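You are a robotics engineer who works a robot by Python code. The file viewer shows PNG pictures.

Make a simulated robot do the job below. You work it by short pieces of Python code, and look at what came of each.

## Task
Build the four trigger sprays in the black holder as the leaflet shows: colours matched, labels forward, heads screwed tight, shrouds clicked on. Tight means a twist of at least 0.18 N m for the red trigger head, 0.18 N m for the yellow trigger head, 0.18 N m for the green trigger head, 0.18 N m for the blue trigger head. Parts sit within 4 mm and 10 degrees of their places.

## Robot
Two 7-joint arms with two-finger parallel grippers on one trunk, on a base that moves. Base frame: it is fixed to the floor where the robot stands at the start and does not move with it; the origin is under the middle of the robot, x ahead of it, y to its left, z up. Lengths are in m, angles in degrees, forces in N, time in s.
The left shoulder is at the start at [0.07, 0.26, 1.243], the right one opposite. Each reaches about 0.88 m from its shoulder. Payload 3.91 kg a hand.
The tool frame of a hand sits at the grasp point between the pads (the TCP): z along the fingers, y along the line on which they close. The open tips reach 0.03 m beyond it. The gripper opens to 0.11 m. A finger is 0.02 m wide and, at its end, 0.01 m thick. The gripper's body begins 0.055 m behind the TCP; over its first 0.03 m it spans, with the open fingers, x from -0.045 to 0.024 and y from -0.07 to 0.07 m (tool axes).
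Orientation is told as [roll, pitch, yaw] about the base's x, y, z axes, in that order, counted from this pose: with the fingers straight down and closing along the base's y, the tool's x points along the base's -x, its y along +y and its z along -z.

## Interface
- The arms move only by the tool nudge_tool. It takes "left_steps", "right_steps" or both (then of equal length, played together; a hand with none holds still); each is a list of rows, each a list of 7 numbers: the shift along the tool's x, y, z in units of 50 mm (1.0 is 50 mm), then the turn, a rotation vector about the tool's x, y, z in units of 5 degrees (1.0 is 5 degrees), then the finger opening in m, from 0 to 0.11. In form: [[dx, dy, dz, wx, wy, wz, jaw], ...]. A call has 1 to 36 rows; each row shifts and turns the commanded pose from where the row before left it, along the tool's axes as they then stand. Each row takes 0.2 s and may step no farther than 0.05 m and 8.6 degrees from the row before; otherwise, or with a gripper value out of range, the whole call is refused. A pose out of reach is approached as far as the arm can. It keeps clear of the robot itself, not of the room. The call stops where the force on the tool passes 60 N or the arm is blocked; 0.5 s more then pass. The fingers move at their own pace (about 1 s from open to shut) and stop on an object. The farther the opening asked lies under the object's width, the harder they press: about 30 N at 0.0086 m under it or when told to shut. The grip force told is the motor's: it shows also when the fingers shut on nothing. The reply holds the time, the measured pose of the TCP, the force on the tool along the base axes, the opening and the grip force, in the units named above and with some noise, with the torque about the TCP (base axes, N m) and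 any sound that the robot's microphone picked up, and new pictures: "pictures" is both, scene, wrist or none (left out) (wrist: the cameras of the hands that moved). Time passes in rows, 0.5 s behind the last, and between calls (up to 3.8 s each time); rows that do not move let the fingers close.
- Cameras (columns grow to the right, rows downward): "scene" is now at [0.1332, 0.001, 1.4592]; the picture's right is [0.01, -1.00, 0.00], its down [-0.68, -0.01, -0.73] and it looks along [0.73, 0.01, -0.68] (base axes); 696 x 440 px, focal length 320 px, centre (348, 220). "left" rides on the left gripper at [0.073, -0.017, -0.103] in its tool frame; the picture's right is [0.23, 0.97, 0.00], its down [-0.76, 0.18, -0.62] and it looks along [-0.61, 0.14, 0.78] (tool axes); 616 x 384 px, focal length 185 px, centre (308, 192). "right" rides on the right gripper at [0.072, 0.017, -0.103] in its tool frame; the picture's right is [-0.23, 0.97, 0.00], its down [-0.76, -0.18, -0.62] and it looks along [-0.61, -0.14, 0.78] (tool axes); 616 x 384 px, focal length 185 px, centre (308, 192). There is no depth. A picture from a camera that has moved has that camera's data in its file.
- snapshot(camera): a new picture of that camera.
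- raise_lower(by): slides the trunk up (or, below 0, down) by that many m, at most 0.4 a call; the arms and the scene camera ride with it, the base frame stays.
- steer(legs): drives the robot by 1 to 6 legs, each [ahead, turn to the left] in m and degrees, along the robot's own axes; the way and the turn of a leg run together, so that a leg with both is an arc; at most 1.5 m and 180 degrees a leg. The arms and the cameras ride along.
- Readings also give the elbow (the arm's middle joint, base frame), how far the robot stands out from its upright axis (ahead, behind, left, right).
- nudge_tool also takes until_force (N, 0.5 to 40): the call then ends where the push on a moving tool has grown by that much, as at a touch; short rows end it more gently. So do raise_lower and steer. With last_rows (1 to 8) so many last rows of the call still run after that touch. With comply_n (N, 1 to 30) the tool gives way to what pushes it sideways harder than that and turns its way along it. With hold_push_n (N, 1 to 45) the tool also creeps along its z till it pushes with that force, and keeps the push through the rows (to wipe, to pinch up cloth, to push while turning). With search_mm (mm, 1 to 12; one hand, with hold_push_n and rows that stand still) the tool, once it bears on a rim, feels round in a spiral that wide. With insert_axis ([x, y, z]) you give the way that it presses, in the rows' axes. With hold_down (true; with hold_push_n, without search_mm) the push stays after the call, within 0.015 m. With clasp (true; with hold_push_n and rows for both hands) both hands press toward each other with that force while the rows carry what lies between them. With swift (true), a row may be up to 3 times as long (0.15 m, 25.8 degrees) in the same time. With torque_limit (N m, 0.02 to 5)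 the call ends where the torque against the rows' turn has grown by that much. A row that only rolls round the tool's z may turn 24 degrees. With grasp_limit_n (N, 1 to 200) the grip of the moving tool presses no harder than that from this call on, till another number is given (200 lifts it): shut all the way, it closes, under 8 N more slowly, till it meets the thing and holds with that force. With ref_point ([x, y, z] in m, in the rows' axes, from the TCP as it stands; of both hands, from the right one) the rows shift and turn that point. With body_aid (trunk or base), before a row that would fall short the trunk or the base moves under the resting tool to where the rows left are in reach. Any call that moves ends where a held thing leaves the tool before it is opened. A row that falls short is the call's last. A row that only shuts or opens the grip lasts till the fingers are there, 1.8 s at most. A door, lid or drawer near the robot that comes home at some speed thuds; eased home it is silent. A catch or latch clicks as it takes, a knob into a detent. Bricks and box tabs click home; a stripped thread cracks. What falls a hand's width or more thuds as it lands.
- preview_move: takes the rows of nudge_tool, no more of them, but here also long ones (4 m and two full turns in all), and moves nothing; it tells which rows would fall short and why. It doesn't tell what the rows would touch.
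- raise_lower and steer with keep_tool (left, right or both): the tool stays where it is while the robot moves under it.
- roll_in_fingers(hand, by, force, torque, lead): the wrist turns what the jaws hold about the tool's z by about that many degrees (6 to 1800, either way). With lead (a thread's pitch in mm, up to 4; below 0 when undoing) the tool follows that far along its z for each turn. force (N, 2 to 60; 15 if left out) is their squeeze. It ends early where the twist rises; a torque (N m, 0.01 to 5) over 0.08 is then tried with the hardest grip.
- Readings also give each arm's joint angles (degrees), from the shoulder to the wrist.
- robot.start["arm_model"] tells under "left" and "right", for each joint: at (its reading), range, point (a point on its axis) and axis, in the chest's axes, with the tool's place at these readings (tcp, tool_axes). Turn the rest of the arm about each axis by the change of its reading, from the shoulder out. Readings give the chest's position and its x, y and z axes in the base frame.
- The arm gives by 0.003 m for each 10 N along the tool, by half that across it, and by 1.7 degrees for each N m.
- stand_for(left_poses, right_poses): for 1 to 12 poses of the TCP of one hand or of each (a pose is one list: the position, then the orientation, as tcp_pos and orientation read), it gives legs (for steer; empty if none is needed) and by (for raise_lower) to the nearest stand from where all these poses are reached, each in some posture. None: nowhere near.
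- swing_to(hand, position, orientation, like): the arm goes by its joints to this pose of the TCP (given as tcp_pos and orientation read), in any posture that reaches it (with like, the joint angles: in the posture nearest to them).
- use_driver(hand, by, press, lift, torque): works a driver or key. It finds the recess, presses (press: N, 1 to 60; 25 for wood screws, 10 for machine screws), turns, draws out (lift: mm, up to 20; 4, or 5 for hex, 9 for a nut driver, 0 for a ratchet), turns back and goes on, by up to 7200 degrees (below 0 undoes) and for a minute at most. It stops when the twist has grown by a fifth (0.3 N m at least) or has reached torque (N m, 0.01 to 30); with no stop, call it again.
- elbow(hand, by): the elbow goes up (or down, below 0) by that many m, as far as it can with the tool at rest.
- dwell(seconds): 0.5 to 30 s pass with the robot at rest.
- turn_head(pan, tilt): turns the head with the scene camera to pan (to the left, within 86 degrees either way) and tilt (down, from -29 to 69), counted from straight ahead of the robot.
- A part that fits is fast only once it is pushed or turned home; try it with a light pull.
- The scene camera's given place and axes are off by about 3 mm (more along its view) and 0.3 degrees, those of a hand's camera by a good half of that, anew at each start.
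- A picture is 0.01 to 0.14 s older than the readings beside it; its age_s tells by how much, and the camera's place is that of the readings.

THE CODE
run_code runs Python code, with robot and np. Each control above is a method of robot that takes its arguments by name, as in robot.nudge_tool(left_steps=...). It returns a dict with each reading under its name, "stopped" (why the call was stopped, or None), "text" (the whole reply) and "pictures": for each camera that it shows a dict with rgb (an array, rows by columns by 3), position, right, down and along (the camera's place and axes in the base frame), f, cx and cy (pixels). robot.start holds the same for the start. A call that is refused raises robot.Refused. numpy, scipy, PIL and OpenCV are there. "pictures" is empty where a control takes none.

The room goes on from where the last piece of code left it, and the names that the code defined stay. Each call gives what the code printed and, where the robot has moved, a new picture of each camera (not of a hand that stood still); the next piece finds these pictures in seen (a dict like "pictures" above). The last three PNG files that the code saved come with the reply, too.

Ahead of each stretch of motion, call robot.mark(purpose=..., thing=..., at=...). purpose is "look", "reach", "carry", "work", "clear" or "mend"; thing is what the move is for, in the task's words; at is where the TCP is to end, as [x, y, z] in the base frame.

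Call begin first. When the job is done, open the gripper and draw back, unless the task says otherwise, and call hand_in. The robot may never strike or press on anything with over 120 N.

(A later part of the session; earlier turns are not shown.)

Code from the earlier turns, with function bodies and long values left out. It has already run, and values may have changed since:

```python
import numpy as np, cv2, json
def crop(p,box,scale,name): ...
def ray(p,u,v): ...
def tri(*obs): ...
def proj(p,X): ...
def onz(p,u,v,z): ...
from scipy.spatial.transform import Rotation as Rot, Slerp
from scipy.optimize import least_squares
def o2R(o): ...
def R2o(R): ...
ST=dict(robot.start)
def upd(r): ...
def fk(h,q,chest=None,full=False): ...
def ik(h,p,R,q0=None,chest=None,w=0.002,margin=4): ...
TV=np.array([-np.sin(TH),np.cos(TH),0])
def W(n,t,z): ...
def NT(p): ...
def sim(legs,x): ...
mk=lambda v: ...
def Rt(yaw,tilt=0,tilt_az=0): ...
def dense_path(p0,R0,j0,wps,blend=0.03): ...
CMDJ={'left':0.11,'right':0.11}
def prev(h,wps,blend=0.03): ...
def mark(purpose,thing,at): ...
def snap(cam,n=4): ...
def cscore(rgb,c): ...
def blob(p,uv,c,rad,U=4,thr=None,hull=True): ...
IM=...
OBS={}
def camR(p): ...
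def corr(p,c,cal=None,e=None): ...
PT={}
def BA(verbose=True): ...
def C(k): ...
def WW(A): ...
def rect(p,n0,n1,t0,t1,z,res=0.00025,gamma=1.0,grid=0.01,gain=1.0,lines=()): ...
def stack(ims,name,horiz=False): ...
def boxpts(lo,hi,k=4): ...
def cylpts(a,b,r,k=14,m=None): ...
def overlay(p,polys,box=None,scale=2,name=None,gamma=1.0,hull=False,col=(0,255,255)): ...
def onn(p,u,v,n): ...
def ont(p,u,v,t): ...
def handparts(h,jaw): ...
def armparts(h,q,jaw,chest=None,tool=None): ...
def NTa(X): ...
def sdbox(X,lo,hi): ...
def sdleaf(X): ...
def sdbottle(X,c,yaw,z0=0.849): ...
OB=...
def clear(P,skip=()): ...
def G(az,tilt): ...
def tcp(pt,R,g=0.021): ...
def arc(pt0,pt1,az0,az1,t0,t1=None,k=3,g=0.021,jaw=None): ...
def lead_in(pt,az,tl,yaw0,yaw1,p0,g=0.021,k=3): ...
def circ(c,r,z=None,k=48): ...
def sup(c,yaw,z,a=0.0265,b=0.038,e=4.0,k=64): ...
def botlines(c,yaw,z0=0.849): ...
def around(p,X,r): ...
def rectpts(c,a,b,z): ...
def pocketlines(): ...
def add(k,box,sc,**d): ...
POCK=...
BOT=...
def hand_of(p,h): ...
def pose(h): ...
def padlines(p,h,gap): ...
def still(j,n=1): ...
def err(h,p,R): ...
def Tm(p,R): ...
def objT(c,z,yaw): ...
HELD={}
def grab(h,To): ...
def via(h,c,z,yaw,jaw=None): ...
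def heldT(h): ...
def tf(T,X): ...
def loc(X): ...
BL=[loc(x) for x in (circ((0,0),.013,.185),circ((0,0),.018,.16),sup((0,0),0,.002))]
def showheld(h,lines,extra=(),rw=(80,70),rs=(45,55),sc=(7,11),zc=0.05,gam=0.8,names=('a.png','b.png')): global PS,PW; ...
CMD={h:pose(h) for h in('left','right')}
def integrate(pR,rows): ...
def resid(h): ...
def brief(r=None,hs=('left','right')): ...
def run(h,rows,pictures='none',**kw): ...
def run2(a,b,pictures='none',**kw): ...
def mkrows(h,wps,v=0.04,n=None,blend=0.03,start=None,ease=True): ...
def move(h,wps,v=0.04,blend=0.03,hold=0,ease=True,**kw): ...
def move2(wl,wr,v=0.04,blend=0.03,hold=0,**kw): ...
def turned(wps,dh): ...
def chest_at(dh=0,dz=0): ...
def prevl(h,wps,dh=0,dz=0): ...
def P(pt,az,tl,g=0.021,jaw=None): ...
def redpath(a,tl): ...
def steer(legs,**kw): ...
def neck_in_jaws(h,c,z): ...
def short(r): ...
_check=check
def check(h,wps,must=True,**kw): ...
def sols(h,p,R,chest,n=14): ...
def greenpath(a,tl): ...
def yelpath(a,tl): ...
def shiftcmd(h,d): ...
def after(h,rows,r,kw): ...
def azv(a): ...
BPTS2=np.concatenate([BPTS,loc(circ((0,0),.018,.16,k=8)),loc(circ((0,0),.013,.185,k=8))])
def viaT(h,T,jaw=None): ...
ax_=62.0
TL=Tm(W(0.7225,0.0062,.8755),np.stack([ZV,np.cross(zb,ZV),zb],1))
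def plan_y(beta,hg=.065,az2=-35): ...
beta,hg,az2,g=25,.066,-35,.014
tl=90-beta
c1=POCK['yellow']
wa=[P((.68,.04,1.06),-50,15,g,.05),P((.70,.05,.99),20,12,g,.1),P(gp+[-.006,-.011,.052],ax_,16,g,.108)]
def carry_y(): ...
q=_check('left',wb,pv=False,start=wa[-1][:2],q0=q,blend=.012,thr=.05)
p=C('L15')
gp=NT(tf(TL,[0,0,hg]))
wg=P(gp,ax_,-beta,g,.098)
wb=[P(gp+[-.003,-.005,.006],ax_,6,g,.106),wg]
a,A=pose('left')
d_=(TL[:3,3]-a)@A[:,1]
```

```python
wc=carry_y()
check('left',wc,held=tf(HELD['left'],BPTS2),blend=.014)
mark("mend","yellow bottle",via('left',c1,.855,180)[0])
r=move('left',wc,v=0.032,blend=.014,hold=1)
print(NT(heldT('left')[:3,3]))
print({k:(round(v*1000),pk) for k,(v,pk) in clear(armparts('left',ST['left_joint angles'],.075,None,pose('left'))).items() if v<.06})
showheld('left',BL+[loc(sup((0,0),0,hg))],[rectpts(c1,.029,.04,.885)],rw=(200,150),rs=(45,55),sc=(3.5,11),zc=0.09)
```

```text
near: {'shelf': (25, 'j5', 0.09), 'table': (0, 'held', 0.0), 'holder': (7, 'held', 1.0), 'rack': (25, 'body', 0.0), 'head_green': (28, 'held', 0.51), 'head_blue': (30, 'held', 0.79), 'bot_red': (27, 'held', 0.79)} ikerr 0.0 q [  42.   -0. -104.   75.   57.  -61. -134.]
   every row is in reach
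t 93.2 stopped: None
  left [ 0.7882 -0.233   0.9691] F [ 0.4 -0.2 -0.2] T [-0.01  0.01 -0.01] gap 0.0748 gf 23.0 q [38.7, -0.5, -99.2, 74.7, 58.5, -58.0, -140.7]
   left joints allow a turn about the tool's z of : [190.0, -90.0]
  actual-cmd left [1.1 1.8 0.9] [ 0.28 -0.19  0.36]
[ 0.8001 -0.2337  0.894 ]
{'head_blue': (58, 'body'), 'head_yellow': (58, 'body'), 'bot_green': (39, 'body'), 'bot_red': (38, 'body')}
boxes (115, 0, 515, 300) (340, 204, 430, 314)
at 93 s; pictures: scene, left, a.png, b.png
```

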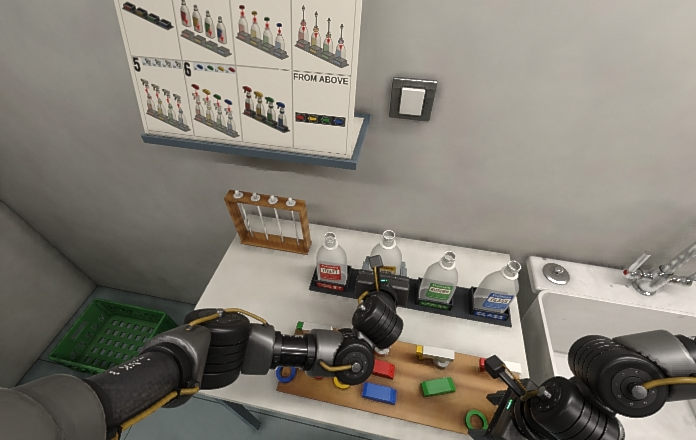

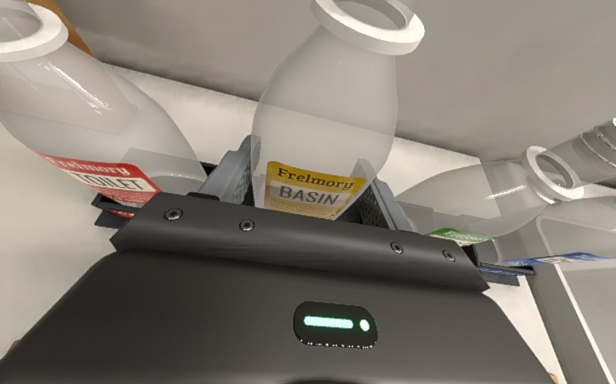

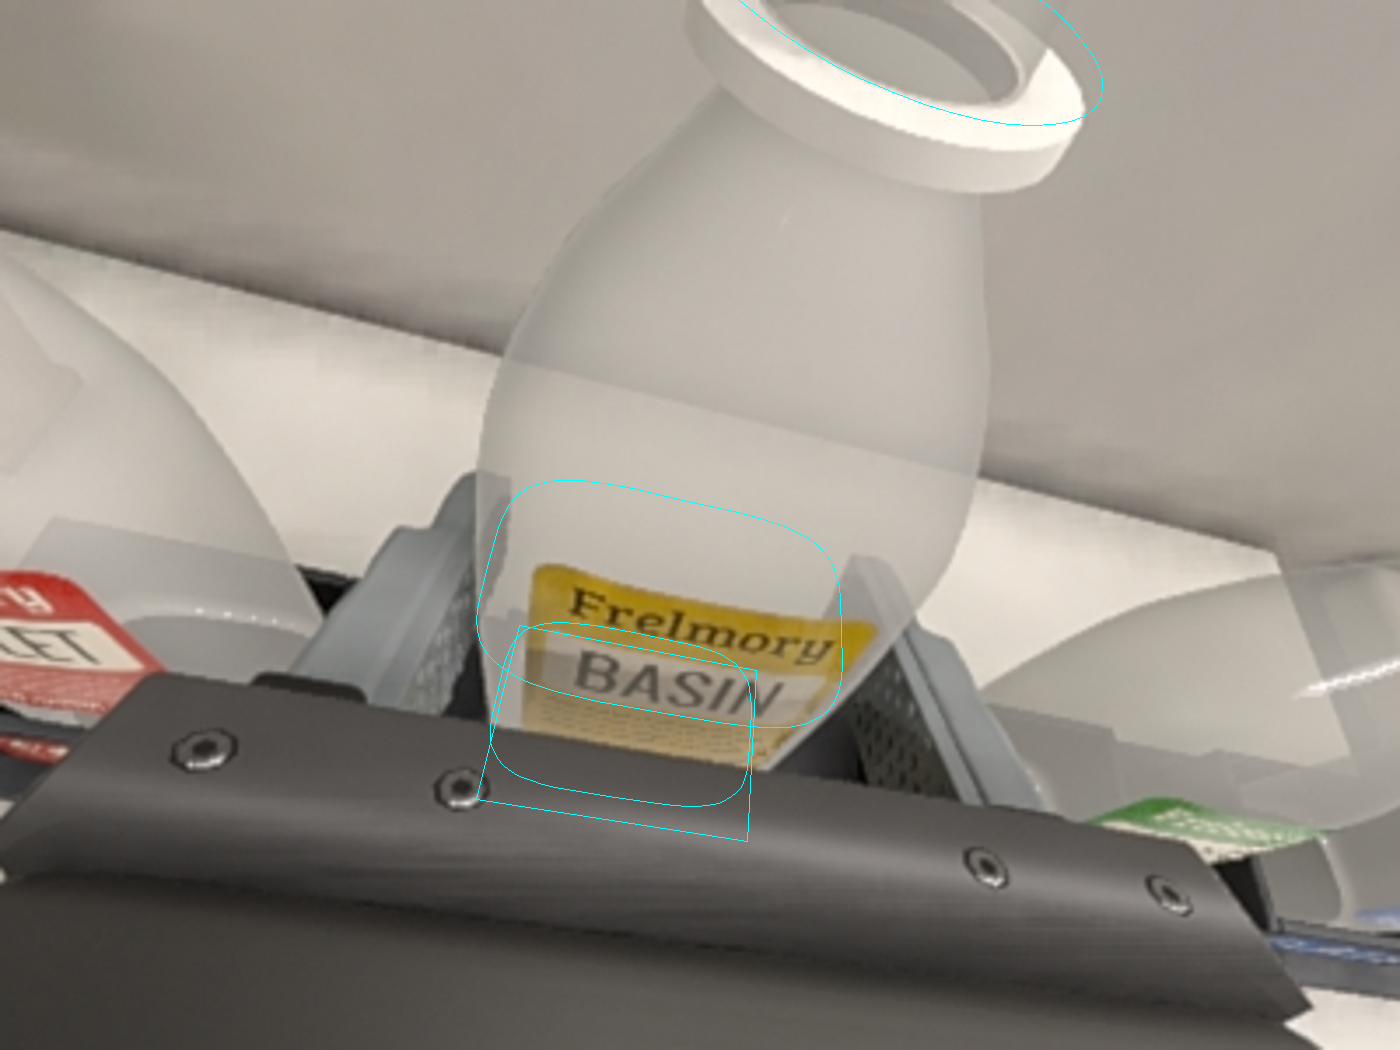

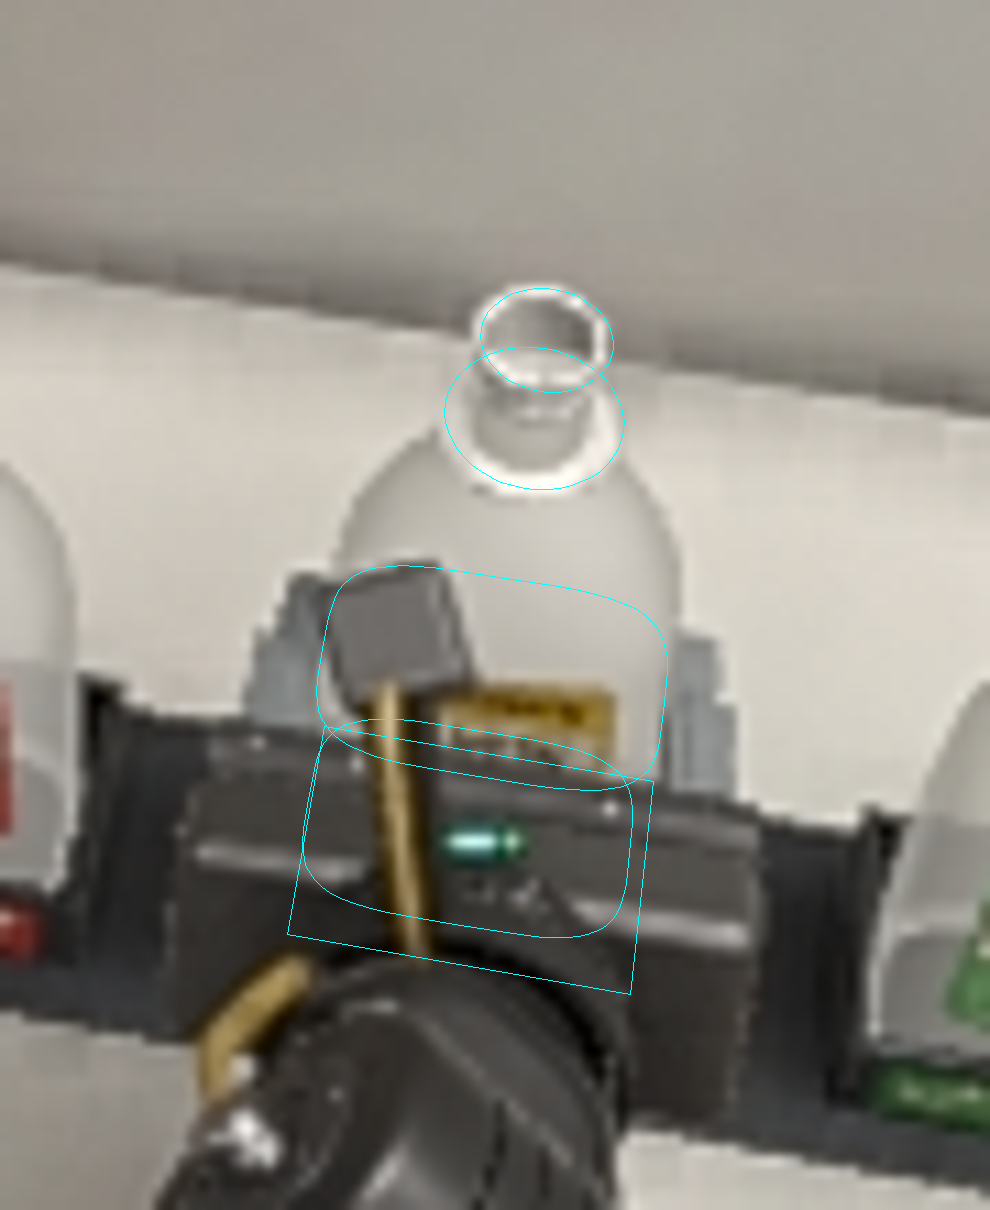

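```python
c1b=c1+[-0.0012,-0.0018]
r=move('left',[via('left',c1b,.889,180),via('left',c1b,.848,180)],v=0.0045,blend=0,ease=False,until_force=3)
print(NT(heldT('left')[:3,3]))
print({k:(round(v*1000),pk) for k,(v,pk) in clear(armparts('left',ST['left_joint angles'],.075,None,pose('left'))).items() if v<.06})
showheld('left',BL,[rectpts(c1,.029,.04,.885)],rw=(200,150),rs=(90,60),sc=(3.5,8),zc=0.09)
```

```text
t 94.6 stopped: stopped in row 5 (left hand): the force on the tool changed by as much as was asked; the commanded pose now lies on the row's line, as far along as the tool got
  left [ 0.7866 -0.2364  0.9581] F [ 0.7  0.7 -0.6] T [-0.   -0.04  0.  ] gap 0.0748 gf 22.8 q [37.7, -1.0, -99.1, 72.4, 57.3, -56.3, -139.0]
   left joints allow a turn about the tool's z of : [180.0, -90.0]
   stopped in row 5 (left hand) : the force on the tool changed by as much as was asked; the commanded pose now lies on the row's line, as far along as the tool got
  (on the line) actual-cmd left [-0.1  1.1 -0.1] [ 0.31 -0.22  0.27]
[ 0.7977 -0.2363  0.8819]
{'holder': (49, 'f1'), 'head_blue': (47, 'body'), 'head_yellow': (48, 'body'), 'bot_green': (37, 'body'), 'bot_red': (39, 'body')}
boxes (115, 0, 515, 300) (296, 203, 476, 323)
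at 95 s; pictures: scene, left, a.png, b.png
```

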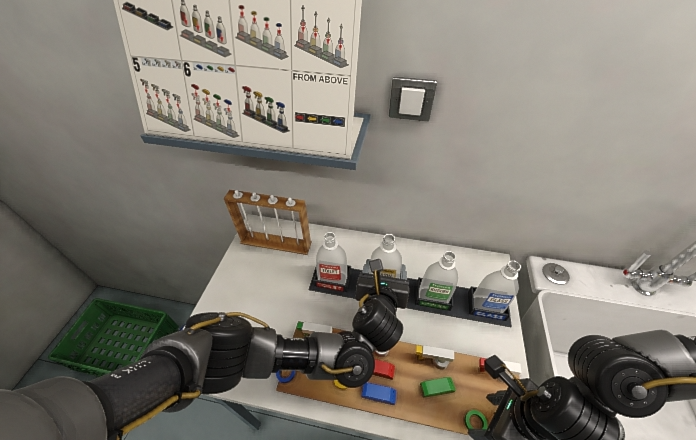

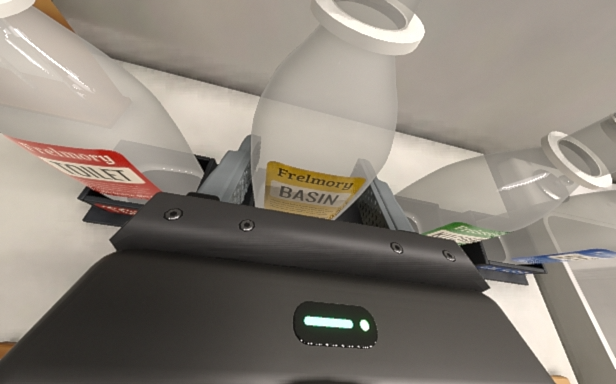

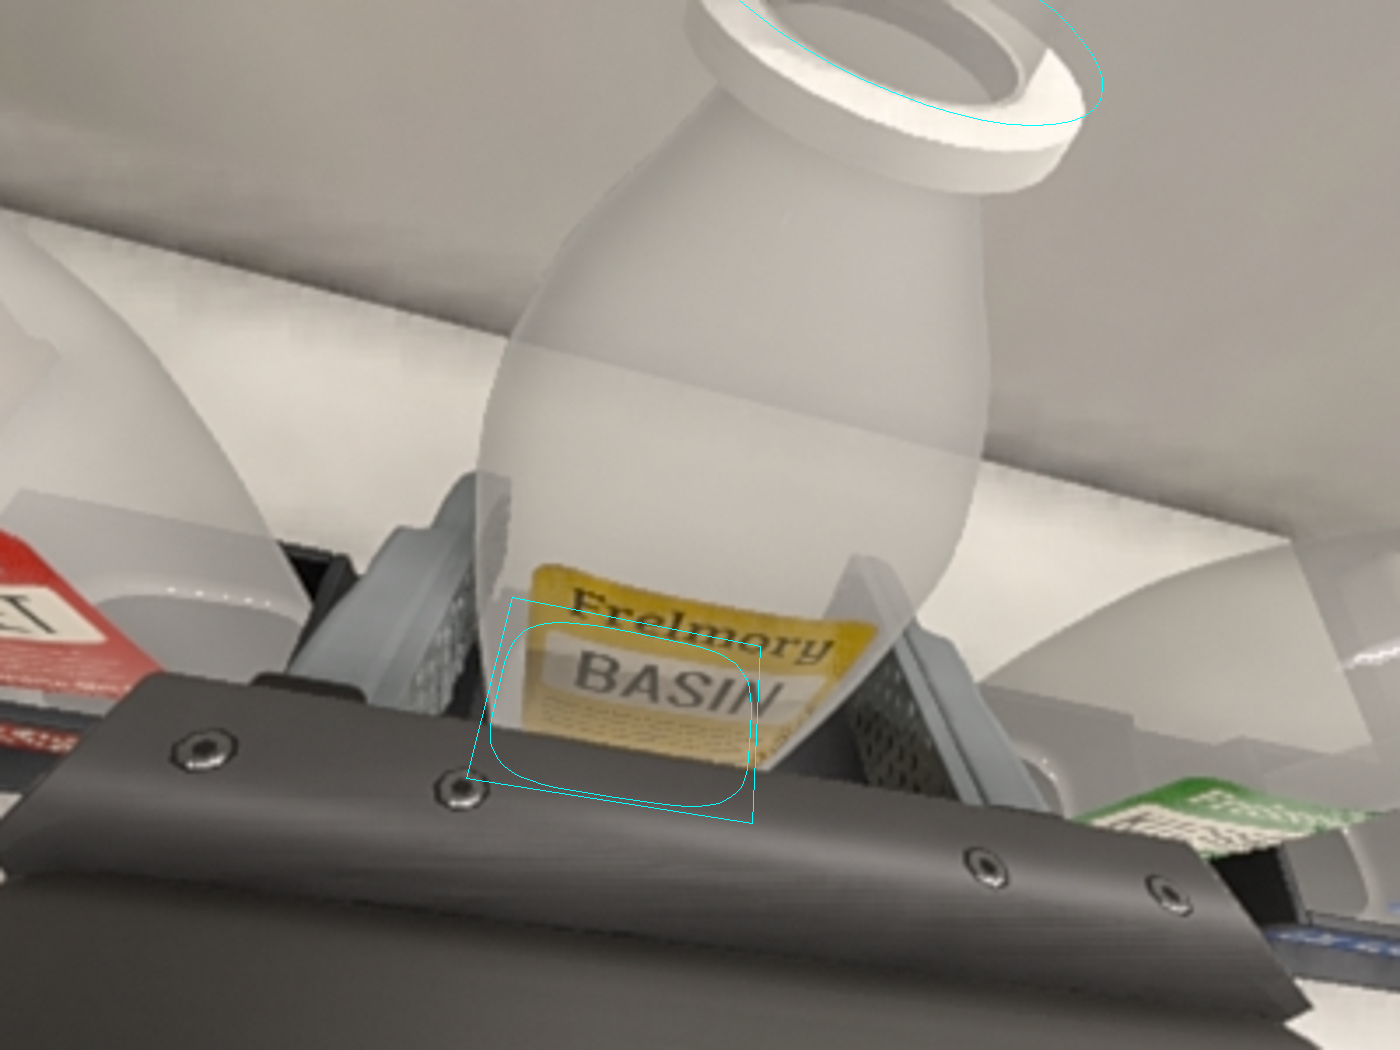

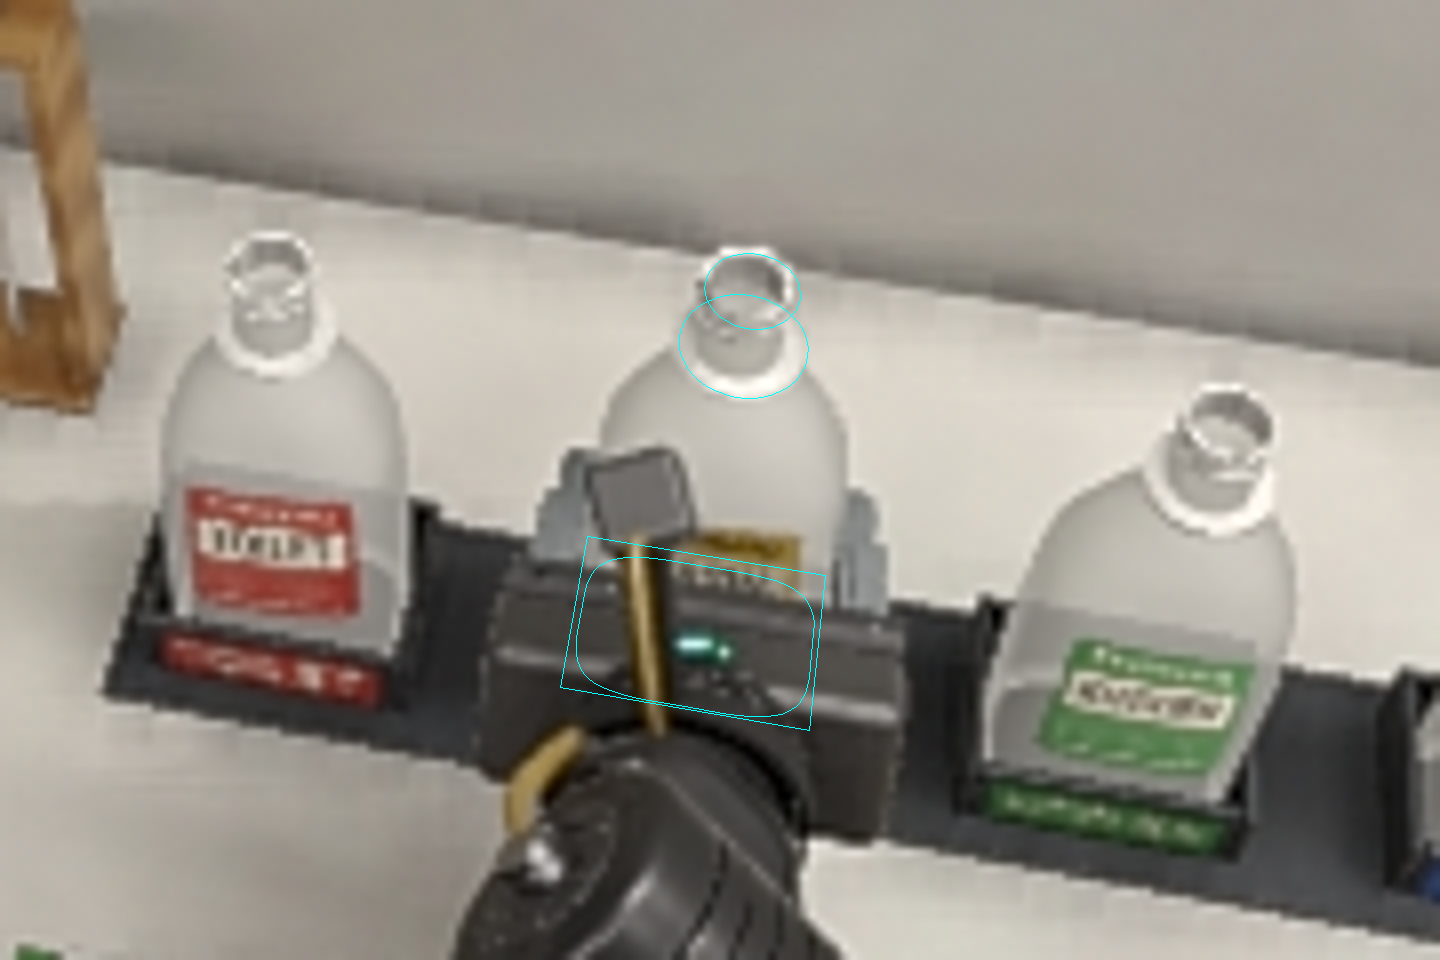

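```python
pts=np.array([(700,0),(730,35),(800,85),(880,125),(960,147),(1020,150),(1065,140),(1084,112),(1075,80),(1050,45)])/3.5+[115,0]
def f(x):
    r=[np.hypot(*(NT(onz(PW,u,v,x[2]))[:2]-x[:2]))-x[3] for u,v in pts]
    return np.r_[np.array(r)/0.0002,(proj(PS,W(*x[:3]))-[296+742/8,203+344/8])/0.3,(proj(PS,W(x[0],x[1],x[2]+.025))-[296+750/8,203+284/8])/0.4,(x[3]-.018)/.0005]
s=least_squares(f,[.798,-.235,1.04,.018],x_scale=.001);print(s.x,np.round(s.fun,1))
T=heldT('left');print('model flange',NT(tf(T,[0,0,.16])),'grip',NT(tf(T,[0,0,hg])),'base',NT(T[:3,3]))
overlay(PW,pocketlines()+botlines(*BOT['red'])+botlines(*BOT['green']),(0,0,616,300),2.6,'a.png',0.7)
```

```text
[ 0.7994 -0.2372  1.0394  0.0187] [-0.6 -0.1 -0.2  1.4  0.7 -0.7 -0.2 -0.2 -0.5  1.1  0.8  0.2  0.8  1.7  1.3]
model flange [ 0.7971 -0.2371  1.0419] grip [ 0.7975 -0.2366  0.9479] base [ 0.7977 -0.2363  0.8819]
at 95 s; pictures: a.png
```

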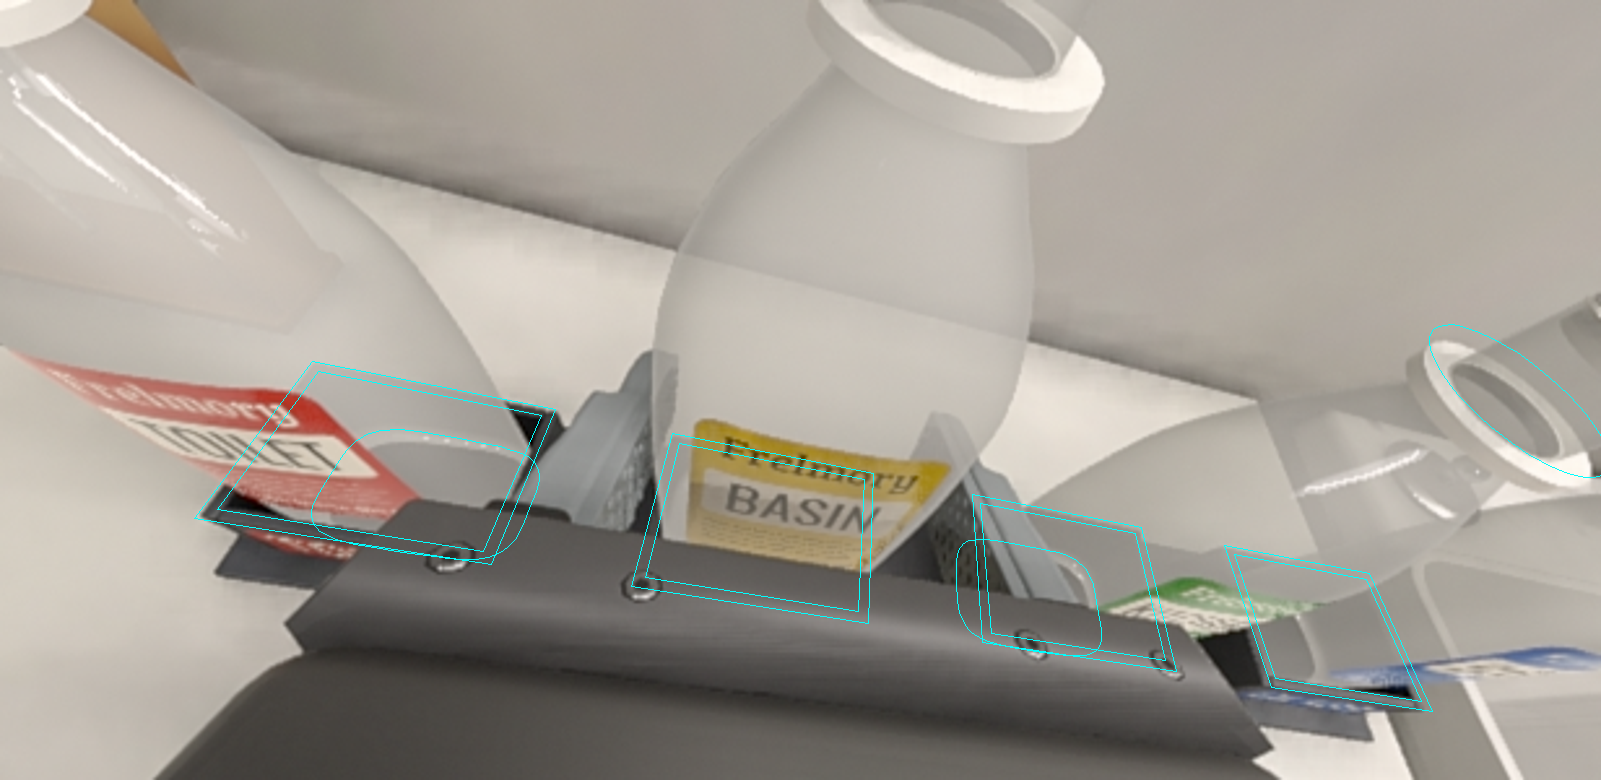

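```python
T=heldT('left');gpt=tf(T,[0,0,hg]);Q=Rot.from_rotvec(TV*np.radians(1.4)).as_matrix()
T2=Tm(gpt+Q@(T[:3,3]-gpt),Q@T[:3,:3]);print(NT(tf(T2,[0,0,.16])),NT(T2[:3,3]));grab('left',T2)
c1b=c1+[0,-0.0012]
r=move('left',[via('left',c1b,.8845,180),via('left',c1b,.848,180)],v=0.004,blend=0,ease=False,until_force=3)
print(NT(heldT('left')[:3,3]))
showheld('left',BL,[rectpts(c1,.029,.04,.885)],rw=(200,150),rs=(90,60),sc=(3.5,8),zc=0.09)
```

```text
[ 0.7994 -0.2371  1.0419] [ 0.7961 -0.2363  0.8819]
t 97.5 stopped: stopped in row 12 (left hand): the force on the tool changed by as much as was asked; the commanded pose now lies on the row's line, as far along as the tool got
  left [ 0.7865 -0.2346  0.9293] F [-0.4 -0.4  0.1] T [0.02 0.   0.01] gap 0.0748 gf 22.2 q [35.6, -2.4, -99.4, 65.6, 55.0, -51.3, -134.8]
   left joints allow a turn about the tool's z of : [170.0, -80.0]
   stopped in row 12 (left hand) : the force on the tool changed by as much as was asked; the commanded pose now lies on the row's line, as far along as the tool got
  (on the line) actual-cmd left [ 0.9  0.3 -0.1] [0.62 0.12 0.26]
[ 0.7995 -0.2361  0.8541]
boxes (115, 0, 515, 299) (295, 209, 475, 329)
at 97 s; pictures: scene, left, a.png, b.png
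```

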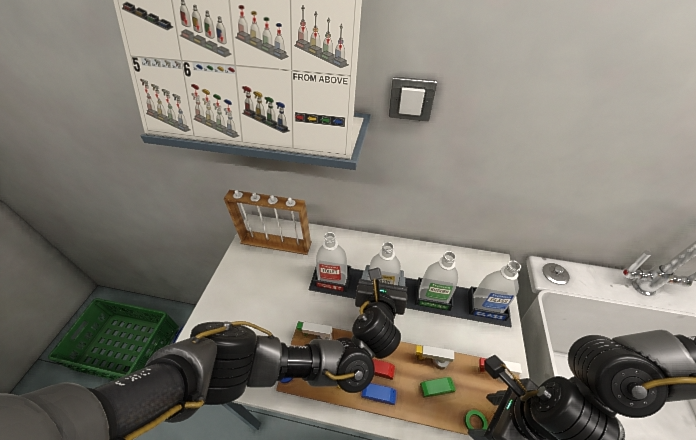

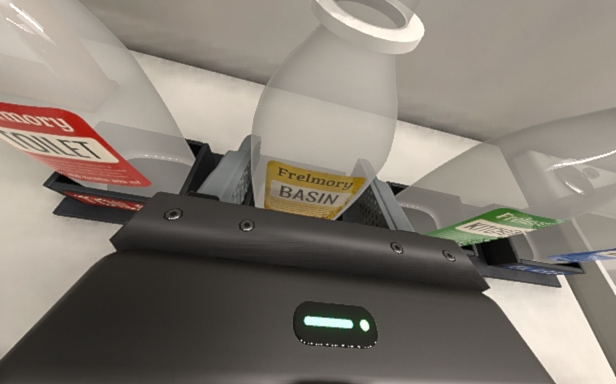

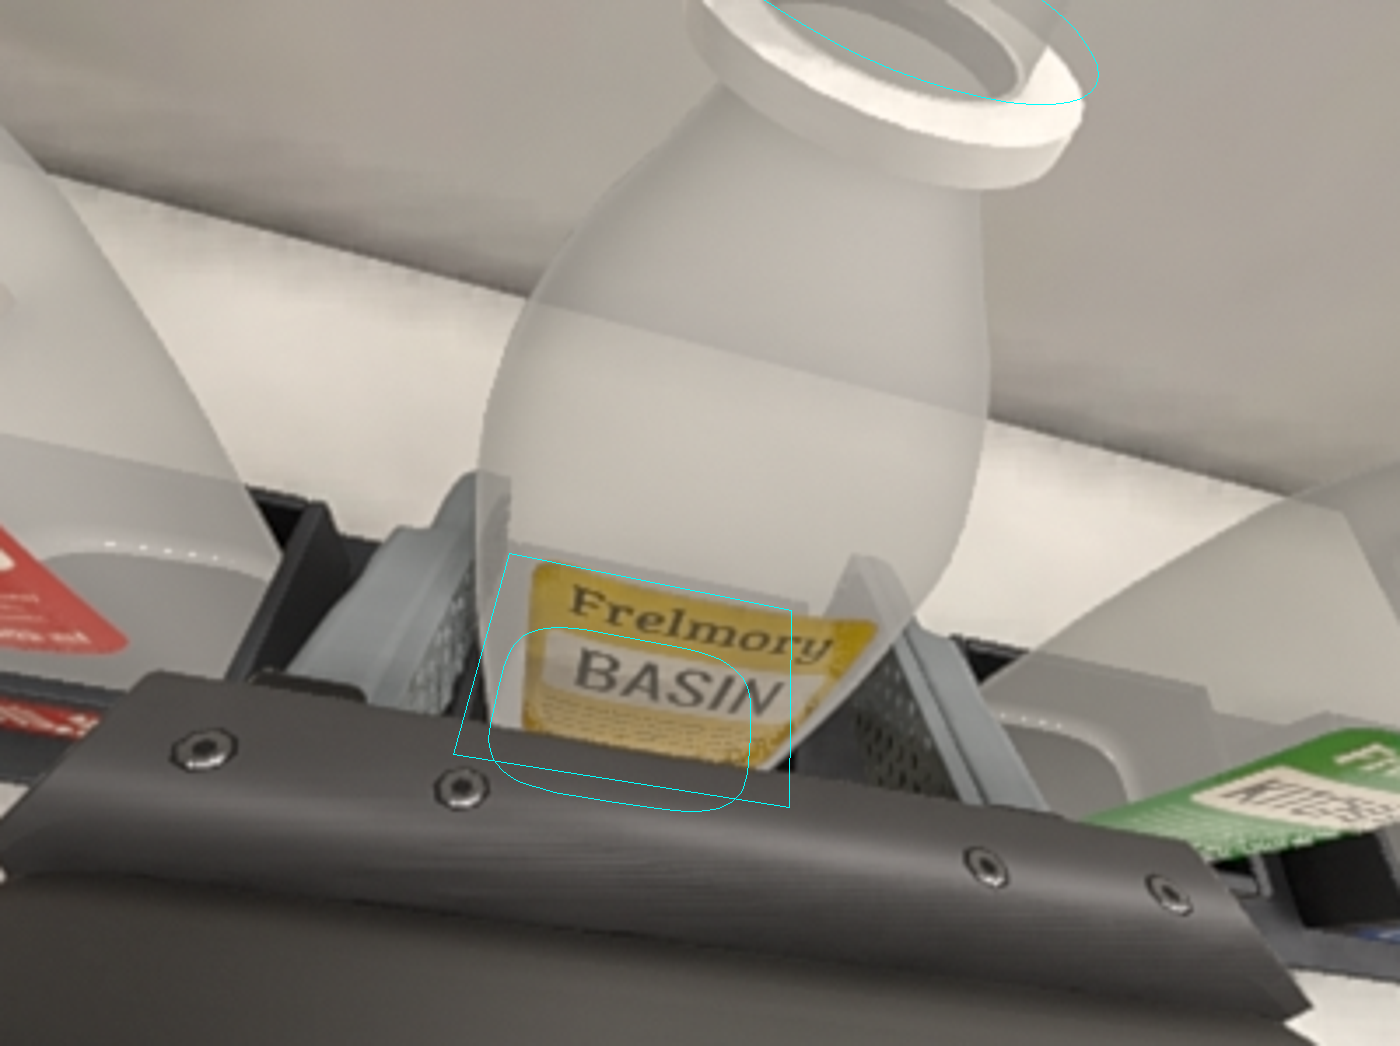

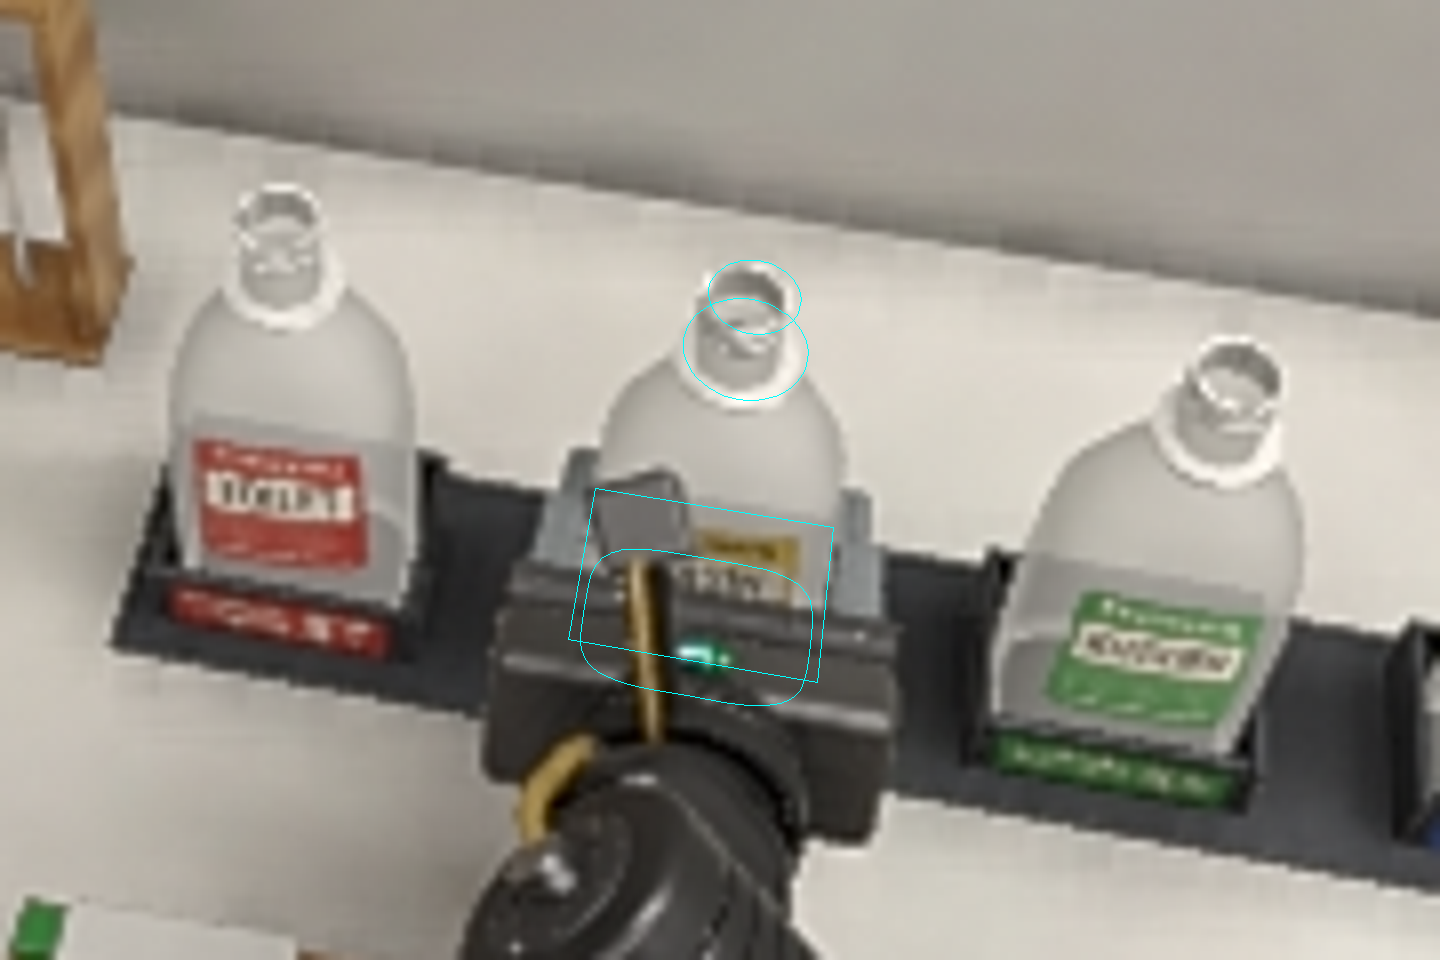

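```python
BOT['yellow']=(np.array([0.7995,-0.2361]),180,.8545)
def ringpts(c,r=.021,h=.010): return np.r_[circ(c,r,c[2]-h/2,24),circ(c,r,c[2]+h/2,24)]
def hullc(uv):
    M=cv2.moments(cv2.convexHull(uv.astype(np.float32)));return np.array([M['m10'],M['m01']])/M['m00']
DIRS=np.stack([np.cos(np.arange(16)*np.pi/8),np.sin(np.arange(16)*np.pi/8)],1)
HUL={}
for k in IM:
    if k in('P1','P4'): continue
    p=C(k)
    for c in('red','green','blue','yellow'):
        X=PT['ring_'+c];z=(X-p['position'])@p['along']
        if z<.05: continue
        m=proj(p,ringpts(NT(X)));uv=hullc(m);rad=np.abs(m-uv).max()
        bl=blob(p,uv,c,rad*1.15,thr=dict(yellow=.75).get(c))
        if bl is None: continue
        d=(bl[3]@DIRS.T).max(0)-(m@DIRS.T).max(0);ev=d[:8]+d[8:]
        if bl[0]<3.5 and np.ptp(ev)<1.8 and abs(ev.mean())<2.2: HUL[(k,c)]=bl[3]
print(sorted(HUL))
for (k,c),h_ in HUL.items():
    p=C(k);X=PT['ring_'+c];OBS[(k,'ring_'+c)]=hullc(h_)-(hullc(proj(p,ringpts(NT(X))))-proj(p,X))
for k in[('L0','ring_yellow'),('R0','ring_yellow')]: OBS.pop(k,None)
BA(False)
def f(x):
    return np.concatenate([((h_@DIRS.T).max(0)-(proj(C(k),ringpts(NT(PT['ring_'+c]),x[0],x[1]))@DIRS.T).max(0)-x[2+['red','green','blue','yellow'].index(c)]) for (k,c),h_ in HUL.items()])
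s=least_squares(f,[.021,.01,0,0,0,0],x_scale=[.001,.001,1,1,1,1],loss='soft_l1',f_scale=.3);print(s.x,np.std(s.fun))
for f_ in PT:
    if f_[:3] in('rin','top','fl0','fl3','bFL','bFR','tFL','tFR'): print(f_,NT(PT[f_]))
```

```text
[('L0', 'blue'), ('L0', 'green'), ('L0', 'red'), ('L11', 'blue'), ('L12', 'green'), ('L13', 'blue'), ('L13', 'red'), ('L14', 'blue'), ('L14', 'red'), ('L3', 'blue'), ('L9', 'blue'), ('P11', 'blue'), ('P13', 'blue'), ('P14', 'blue'), ('P14', 'red'), ('P2', 'blue'), ('P2', 'green'), ('P2', 'red'), ('P3', 'blue'), ('P3', 'green'), ('P5', 'blue'), ('P5', 'green'), ('P8', 'blue'), ('P8', 'green'), ('P9', 'blue'), ('P9', 'green'), ('R0', 'blue'), ('R0', 'green'), ('R10', 'blue'), ('R11', 'green'), ('R5', 'green'), ('R5', 'yellow'), ('R8', 'blue'), ('R8', 'red'), ('S', 'blue'), ('S', 'green'), ('S', 'red')]
scene [2.1 0.7 1.5] [-0.51 -0.11  0.04] sd [0.9 0.9 0.8] [0.08 0.07 0.06]
left [-0.2  2.4  4.4] [ 0.06  0.11 -0.07] sd [0.6 0.6 0.9] [0.09 0.08 0.08]
right [-0.2 -0.3  0.9] [-0.19  0.05  0.05] sd [0.7 0.7 1. ] [0.1  0.07 0.08]
[ 0.0212  0.0074  0.1668 -0.1797 -0.0721 -0.3816] 0.43424066521386073
bFL [ 0.5055 -0.0431  0.8548]
bFR [ 0.5035 -0.5627  0.8509]
fl0 [0.8913 0.1673 1.0347]
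fl3 [0.8906 0.0236 1.0349]
ring_blue [ 0.5428 -0.0527  0.8629]
ring_green [ 0.5265 -0.461   0.862 ]
ring_red [ 0.5643 -0.124   0.8623]
ring_yellow [ 0.5546 -0.1806  0.8612]
tFL [0.4723 0.2314 0.8477]
tFR [ 0.4688 -0.5864  0.8466]
top_blue [ 0.908  -0.3705  1.0327]
top_green [0.6    0.15   1.0341]
top_red [ 0.9025 -0.2793  1.0321]
top_yellow [0.6243 0.0331 1.0346]
at 97 s; pictures: none, as the robot has not moved
```

```python
RING={c:NT(PT['ring_'+c])[:2] for c in('red','green','blue','yellow')}
ZB=0.858
OB['board']=([.504,-.564,.84],[.66,-.043,ZB])
for c,cc in RING.items(): OB['ring_'+c]=([cc[0]-.019,cc[1]-.019,.85],[cc[0]+.019,cc[1]+.019,.866])
for c,hw in dict(red=.016,blue=.016,yellow=.016,green=.026).items():
    x=NT(PT['shr_'+c]);OB['shr_'+c]=([x[0]-hw,x[1]-.037,.85],[x[0]+hw,x[1]+.037,.886])
def U(pt,az,tl,g=0.021,jaw=None): R=Rt(az,tl,az);return (tcp(pt,R,g),R,jaw)
p0,R0_=CMD['left']
def tipz(tl,z): return z+.01*np.sin(np.radians(abs(tl)))
rr=RING['red']
wl=[(p0+W(-.045,0,.035),R0_,.1),(W(.68,-.19,1.02),Rt(150,35,-10),.08),(W(.59,-.135,.98),Rt(85,15,10),.062),U((*rr,.915),50,18,.03,.056)]
CMDJ['left']=.1
q=check('left',wl,blend=.02,must=False,skip=[('bot_yellow','f1'),('bot_yellow','f2')])
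for a in (0,20,35):
    wc=[U((*rr,.862),50,18,.03,.04),U((*rr,.93),50,18,.03),U((.66,-.115,1.04),30,18,.03),U((.76,-.102,1.065),a,18,.03),U((.7995,-.1005,1.06),a,18,.03),U((.7995,-.1005,1.016),a,18,.03)]
    print(a);_check('left',wc,start=wl[-1][:2],q0=q,pv=False,skip=['ring_red','board','table',('bot_red','f1'),('bot_red','f2')],blend=.015);print(prevl('left',wl+wc))
```

```text
near: {'holder': (21, 'f2', 0.0), 'head_green': (19, 'f2', 0.94), 'head_blue': (24, 'body', 0.03), 'head_yellow': (24, 'body', 0.03), 'bot_green': (30, 'f1', 0.0), 'bot_red': (32, 'f2', 0.0), 'bot_yellow': (27, 'body', 0.0)} ikerr 48.1 q [  23.   17.  -63.  110.  -83.  -82. -171.]
   left hand would fall short: row 11, 12, 13, 14, 15, 16, 17, 18, 19, 20, 21, 22 (row 11: the arm would meet the robot's body; short by 0.012 m and 8.0 degrees; another posture of the arm reaches the last pose; with body_aid the robot looks for a place from which the rows are in reach)
0
 near: {'shelf': (30, 'j7', 0.95), 'head_green': (24, 'f2', 0.05), 'head_blue': (15, 'f2', 0.0), 'ring_blue': (25, 'f1', 0.09), 'ring_yellow': (13, 'f2', 0.09)} ikerr 51.6 q [ 107.   -8. -146.   95.  -36.   -8. -171.]
left hand would fall short: row 8, 9, 10 (row 8: joint 3, 7 at its end (1 is at the shoulder); short by 0.003 m and 1.0 degrees; another posture of the arm reaches the last pose; with body_aid the robot looks for a place from which the rows are in reach)
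20
 near: {'shelf': (26, 'j6', 0.93), 'head_green': (24, 'f2', 0.05), 'head_blue': (15, 'f2', 0.0), 'ring_blue': (25, 'f1', 0.11), 'ring_yellow': (13, 'f2', 0.11)} ikerr 51.6 q [  96.    0. -126.   87.  -57.  -10. -171.]
every row is in reach
35
 near: {'shelf': (20, 'j6', 0.93), 'head_green': (24, 'f2', 0.05), 'head_blue': (15, 'f2', 0.0), 'ring_blue': (25, 'f1', 0.11), 'ring_yellow': (13, 'f2', 0.11), 'leaflet': (30, 'j6', 0.93)} ikerr 51.6 q [  91.   -0. -117.   80.  -69.  -12. -161.]
every row is in reach
at 97 s; pictures: scene
```

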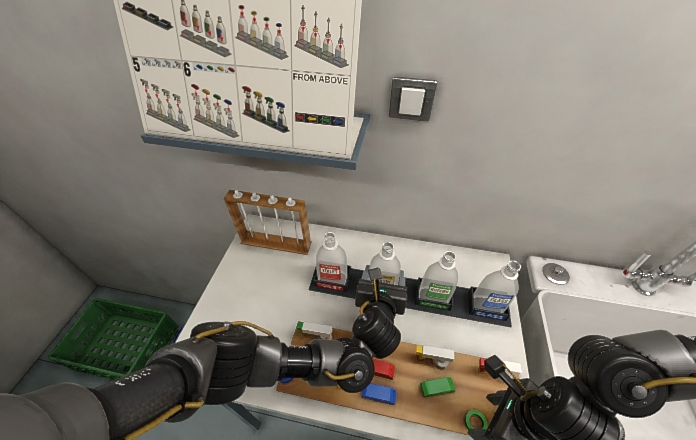

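```python
V={}
V[1]=[(p0+W(-.04,0,.04),R0_,.1),(W(.71,-.19,1.04),Rt(165,30,-30),.08),(W(.65,-.14,1.02),Rt(130,10,-30),.07),(W(.59,-.125,.98),Rt(85,8,20),.062),U((*rr,.915),55,15,.03,.056)]
V[2]=[(p0+W(-.04,0,.04),R0_,.1),(W(.71,-.2,1.04),Rt(150,35,-40),.08),(W(.65,-.14,1.02),Rt(115,15,-50),.07),(W(.59,-.125,.98),Rt(80,5,20),.062),U((*rr,.915),60,15,.03,.056)]
V[3]=[(p0+W(-.04,0,.04),R0_,.1),(W(.70,-.17,1.06),Rt(175,20,-10),.08),(W(.63,-.12,1.02),Rt(135,0,-10),.07),U((*rr,.915),75,15,.03,.056)]
for k,wl in V.items():
    print(k);q=check('left',wl,blend=.02,must=False,skip=[('bot_yellow','f1'),('bot_yellow','f2')],thr=.025)
```

```text
1
 near: {'holder': (21, 'f2', 0.0), 'head_green': (15, 'f2', 0.95), 'head_blue': (24, 'motor', 0.0), 'bot_red': (24, 'f2', 0.23)} ikerr 49.4 q [  19.   16.  -57.  109.  -83.  -83. -171.]
   every row is in reach
2
 near: {'holder': (21, 'f2', 0.0), 'head_green': (14, 'f2', 0.95), 'head_blue': (24, 'motor', 0.0)} ikerr 50.9 q [  13.   12.  -51.  108.  -83.  -92. -171.]
   every row is in reach
3
 near: {'holder': (21, 'f2', 0.0), 'head_green': (12, 'f2', 0.95), 'head_blue': (24, 'motor', 0.0), 'bot_red': (21, 'f2', 0.18)} ikerr 47.9 q [   4.   -4.  -34.  100.  -83. -114. -171.]
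   left hand would fall short: row 10, 11, 12, 13, 14, 15, 16, 17, 18, 19, 20, 21, 22, 23 (row 10: the arm would meet the robot's body; short by 0.011 m and 5.0 degrees; another posture of the arm reaches the last pose; with body_aid the robot looks for a place from which the rows are in reach)
at 97 s; pictures: scene
```

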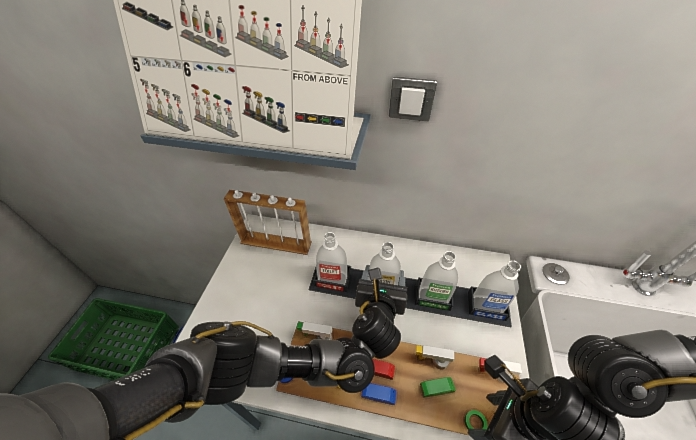

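```python
wl=V[2];rg_=RING['green']
wr=[P((*(rg_+[0,.001]),.885),85,12,.03,.056)]
check('right',wr,thr=.02)
mark("clear","yellow bottle",wl[0][0]);run('left',still(.1))
mark("reach","red ring and green ring",wl[-1][0])
r=move2(wl,wr,v=0.042,blend=.02,hold=1)
IM['L16']=(snap('left',3),'left',1);IM['R16']=(snap('right',3),'right',1);IM['P16']=(snap('scene',4),'scene',1)
def ringlines(c,z=.866): return [circ(c,.0138,z),circ(c,.021,z)]
p=C('R16');i1=overlay(p,ringlines(rg_)+padlines(IM['R16'][0],'right',.056),around(p,W(*rg_,.866),(75,60)),7)
p=C('L16');i2=overlay(p,ringlines(rr)+ringlines(RING['yellow'])+ringlines(RING['blue']),around(p,W(*rr,.866),(75,80)),7)
stack([i1,i2],'a.png')
p=C('P16');overlay(p,[l for c in BOT for l in botlines(*BOT[c])[:2]],(300,220,540,330),6.5,'b.png')
```

```text
near: {'ring_green': (19, 'f1', 0.99), 'shr_yellow': (19, 'f1', 0.68)} ikerr 0.0 q [  64.   49. -124.  128.  -36.  -42. -110.]
   every row is in reach
t 98.5 stopped: None
  left [ 0.7865 -0.2338  0.9301] F [0.5 0.2 0.5] T [-0.01  0.02  0.03] gap 0.0997 gf 0.0 q [35.6, -2.3, -99.4, 65.6, 55.0, -51.2, -134.7]
   left_mean force : [0.42, 0.15, 0.36]
   left joints allow a turn about the tool's z of : [170.0, -80.0]
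  actual-cmd left [-0.1 -0.3  1.1] [0.47 0.01 0.27]
t 104.9 stopped: None
  left [ 0.5615 -0.1296  0.9456] F [-0.2  0.5  0. ] T [ 0.02  0.   -0.01] gap 0.0557 gf 0.1 q [79.6, -8.9, -127.4, 109.8, -75.2, -23.5, -95.4]
  right [ 0.5252 -0.4648  0.9137] F [ 0.1 -0.   0.4] T [-0.01 -0.04  0.01] gap 0.0562 gf 0.1 q [63.7, 49.3, -123.8, 128.4, -36.1, -42.1, -109.6]
   left joints allow a turn about the tool's z of : [80.0, -270.0]
   right joints allow a turn about the tool's z of : [280.0, -60.0]
  actual-cmd left [-0.7  1.2  1.4] [-0.01  0.08  0.09]
  actual-cmd right [-2.   1.6 -0.5] [0.37 0.01 0.06]
at 105 s; pictures: scene, right, left, a.png, b.png
```

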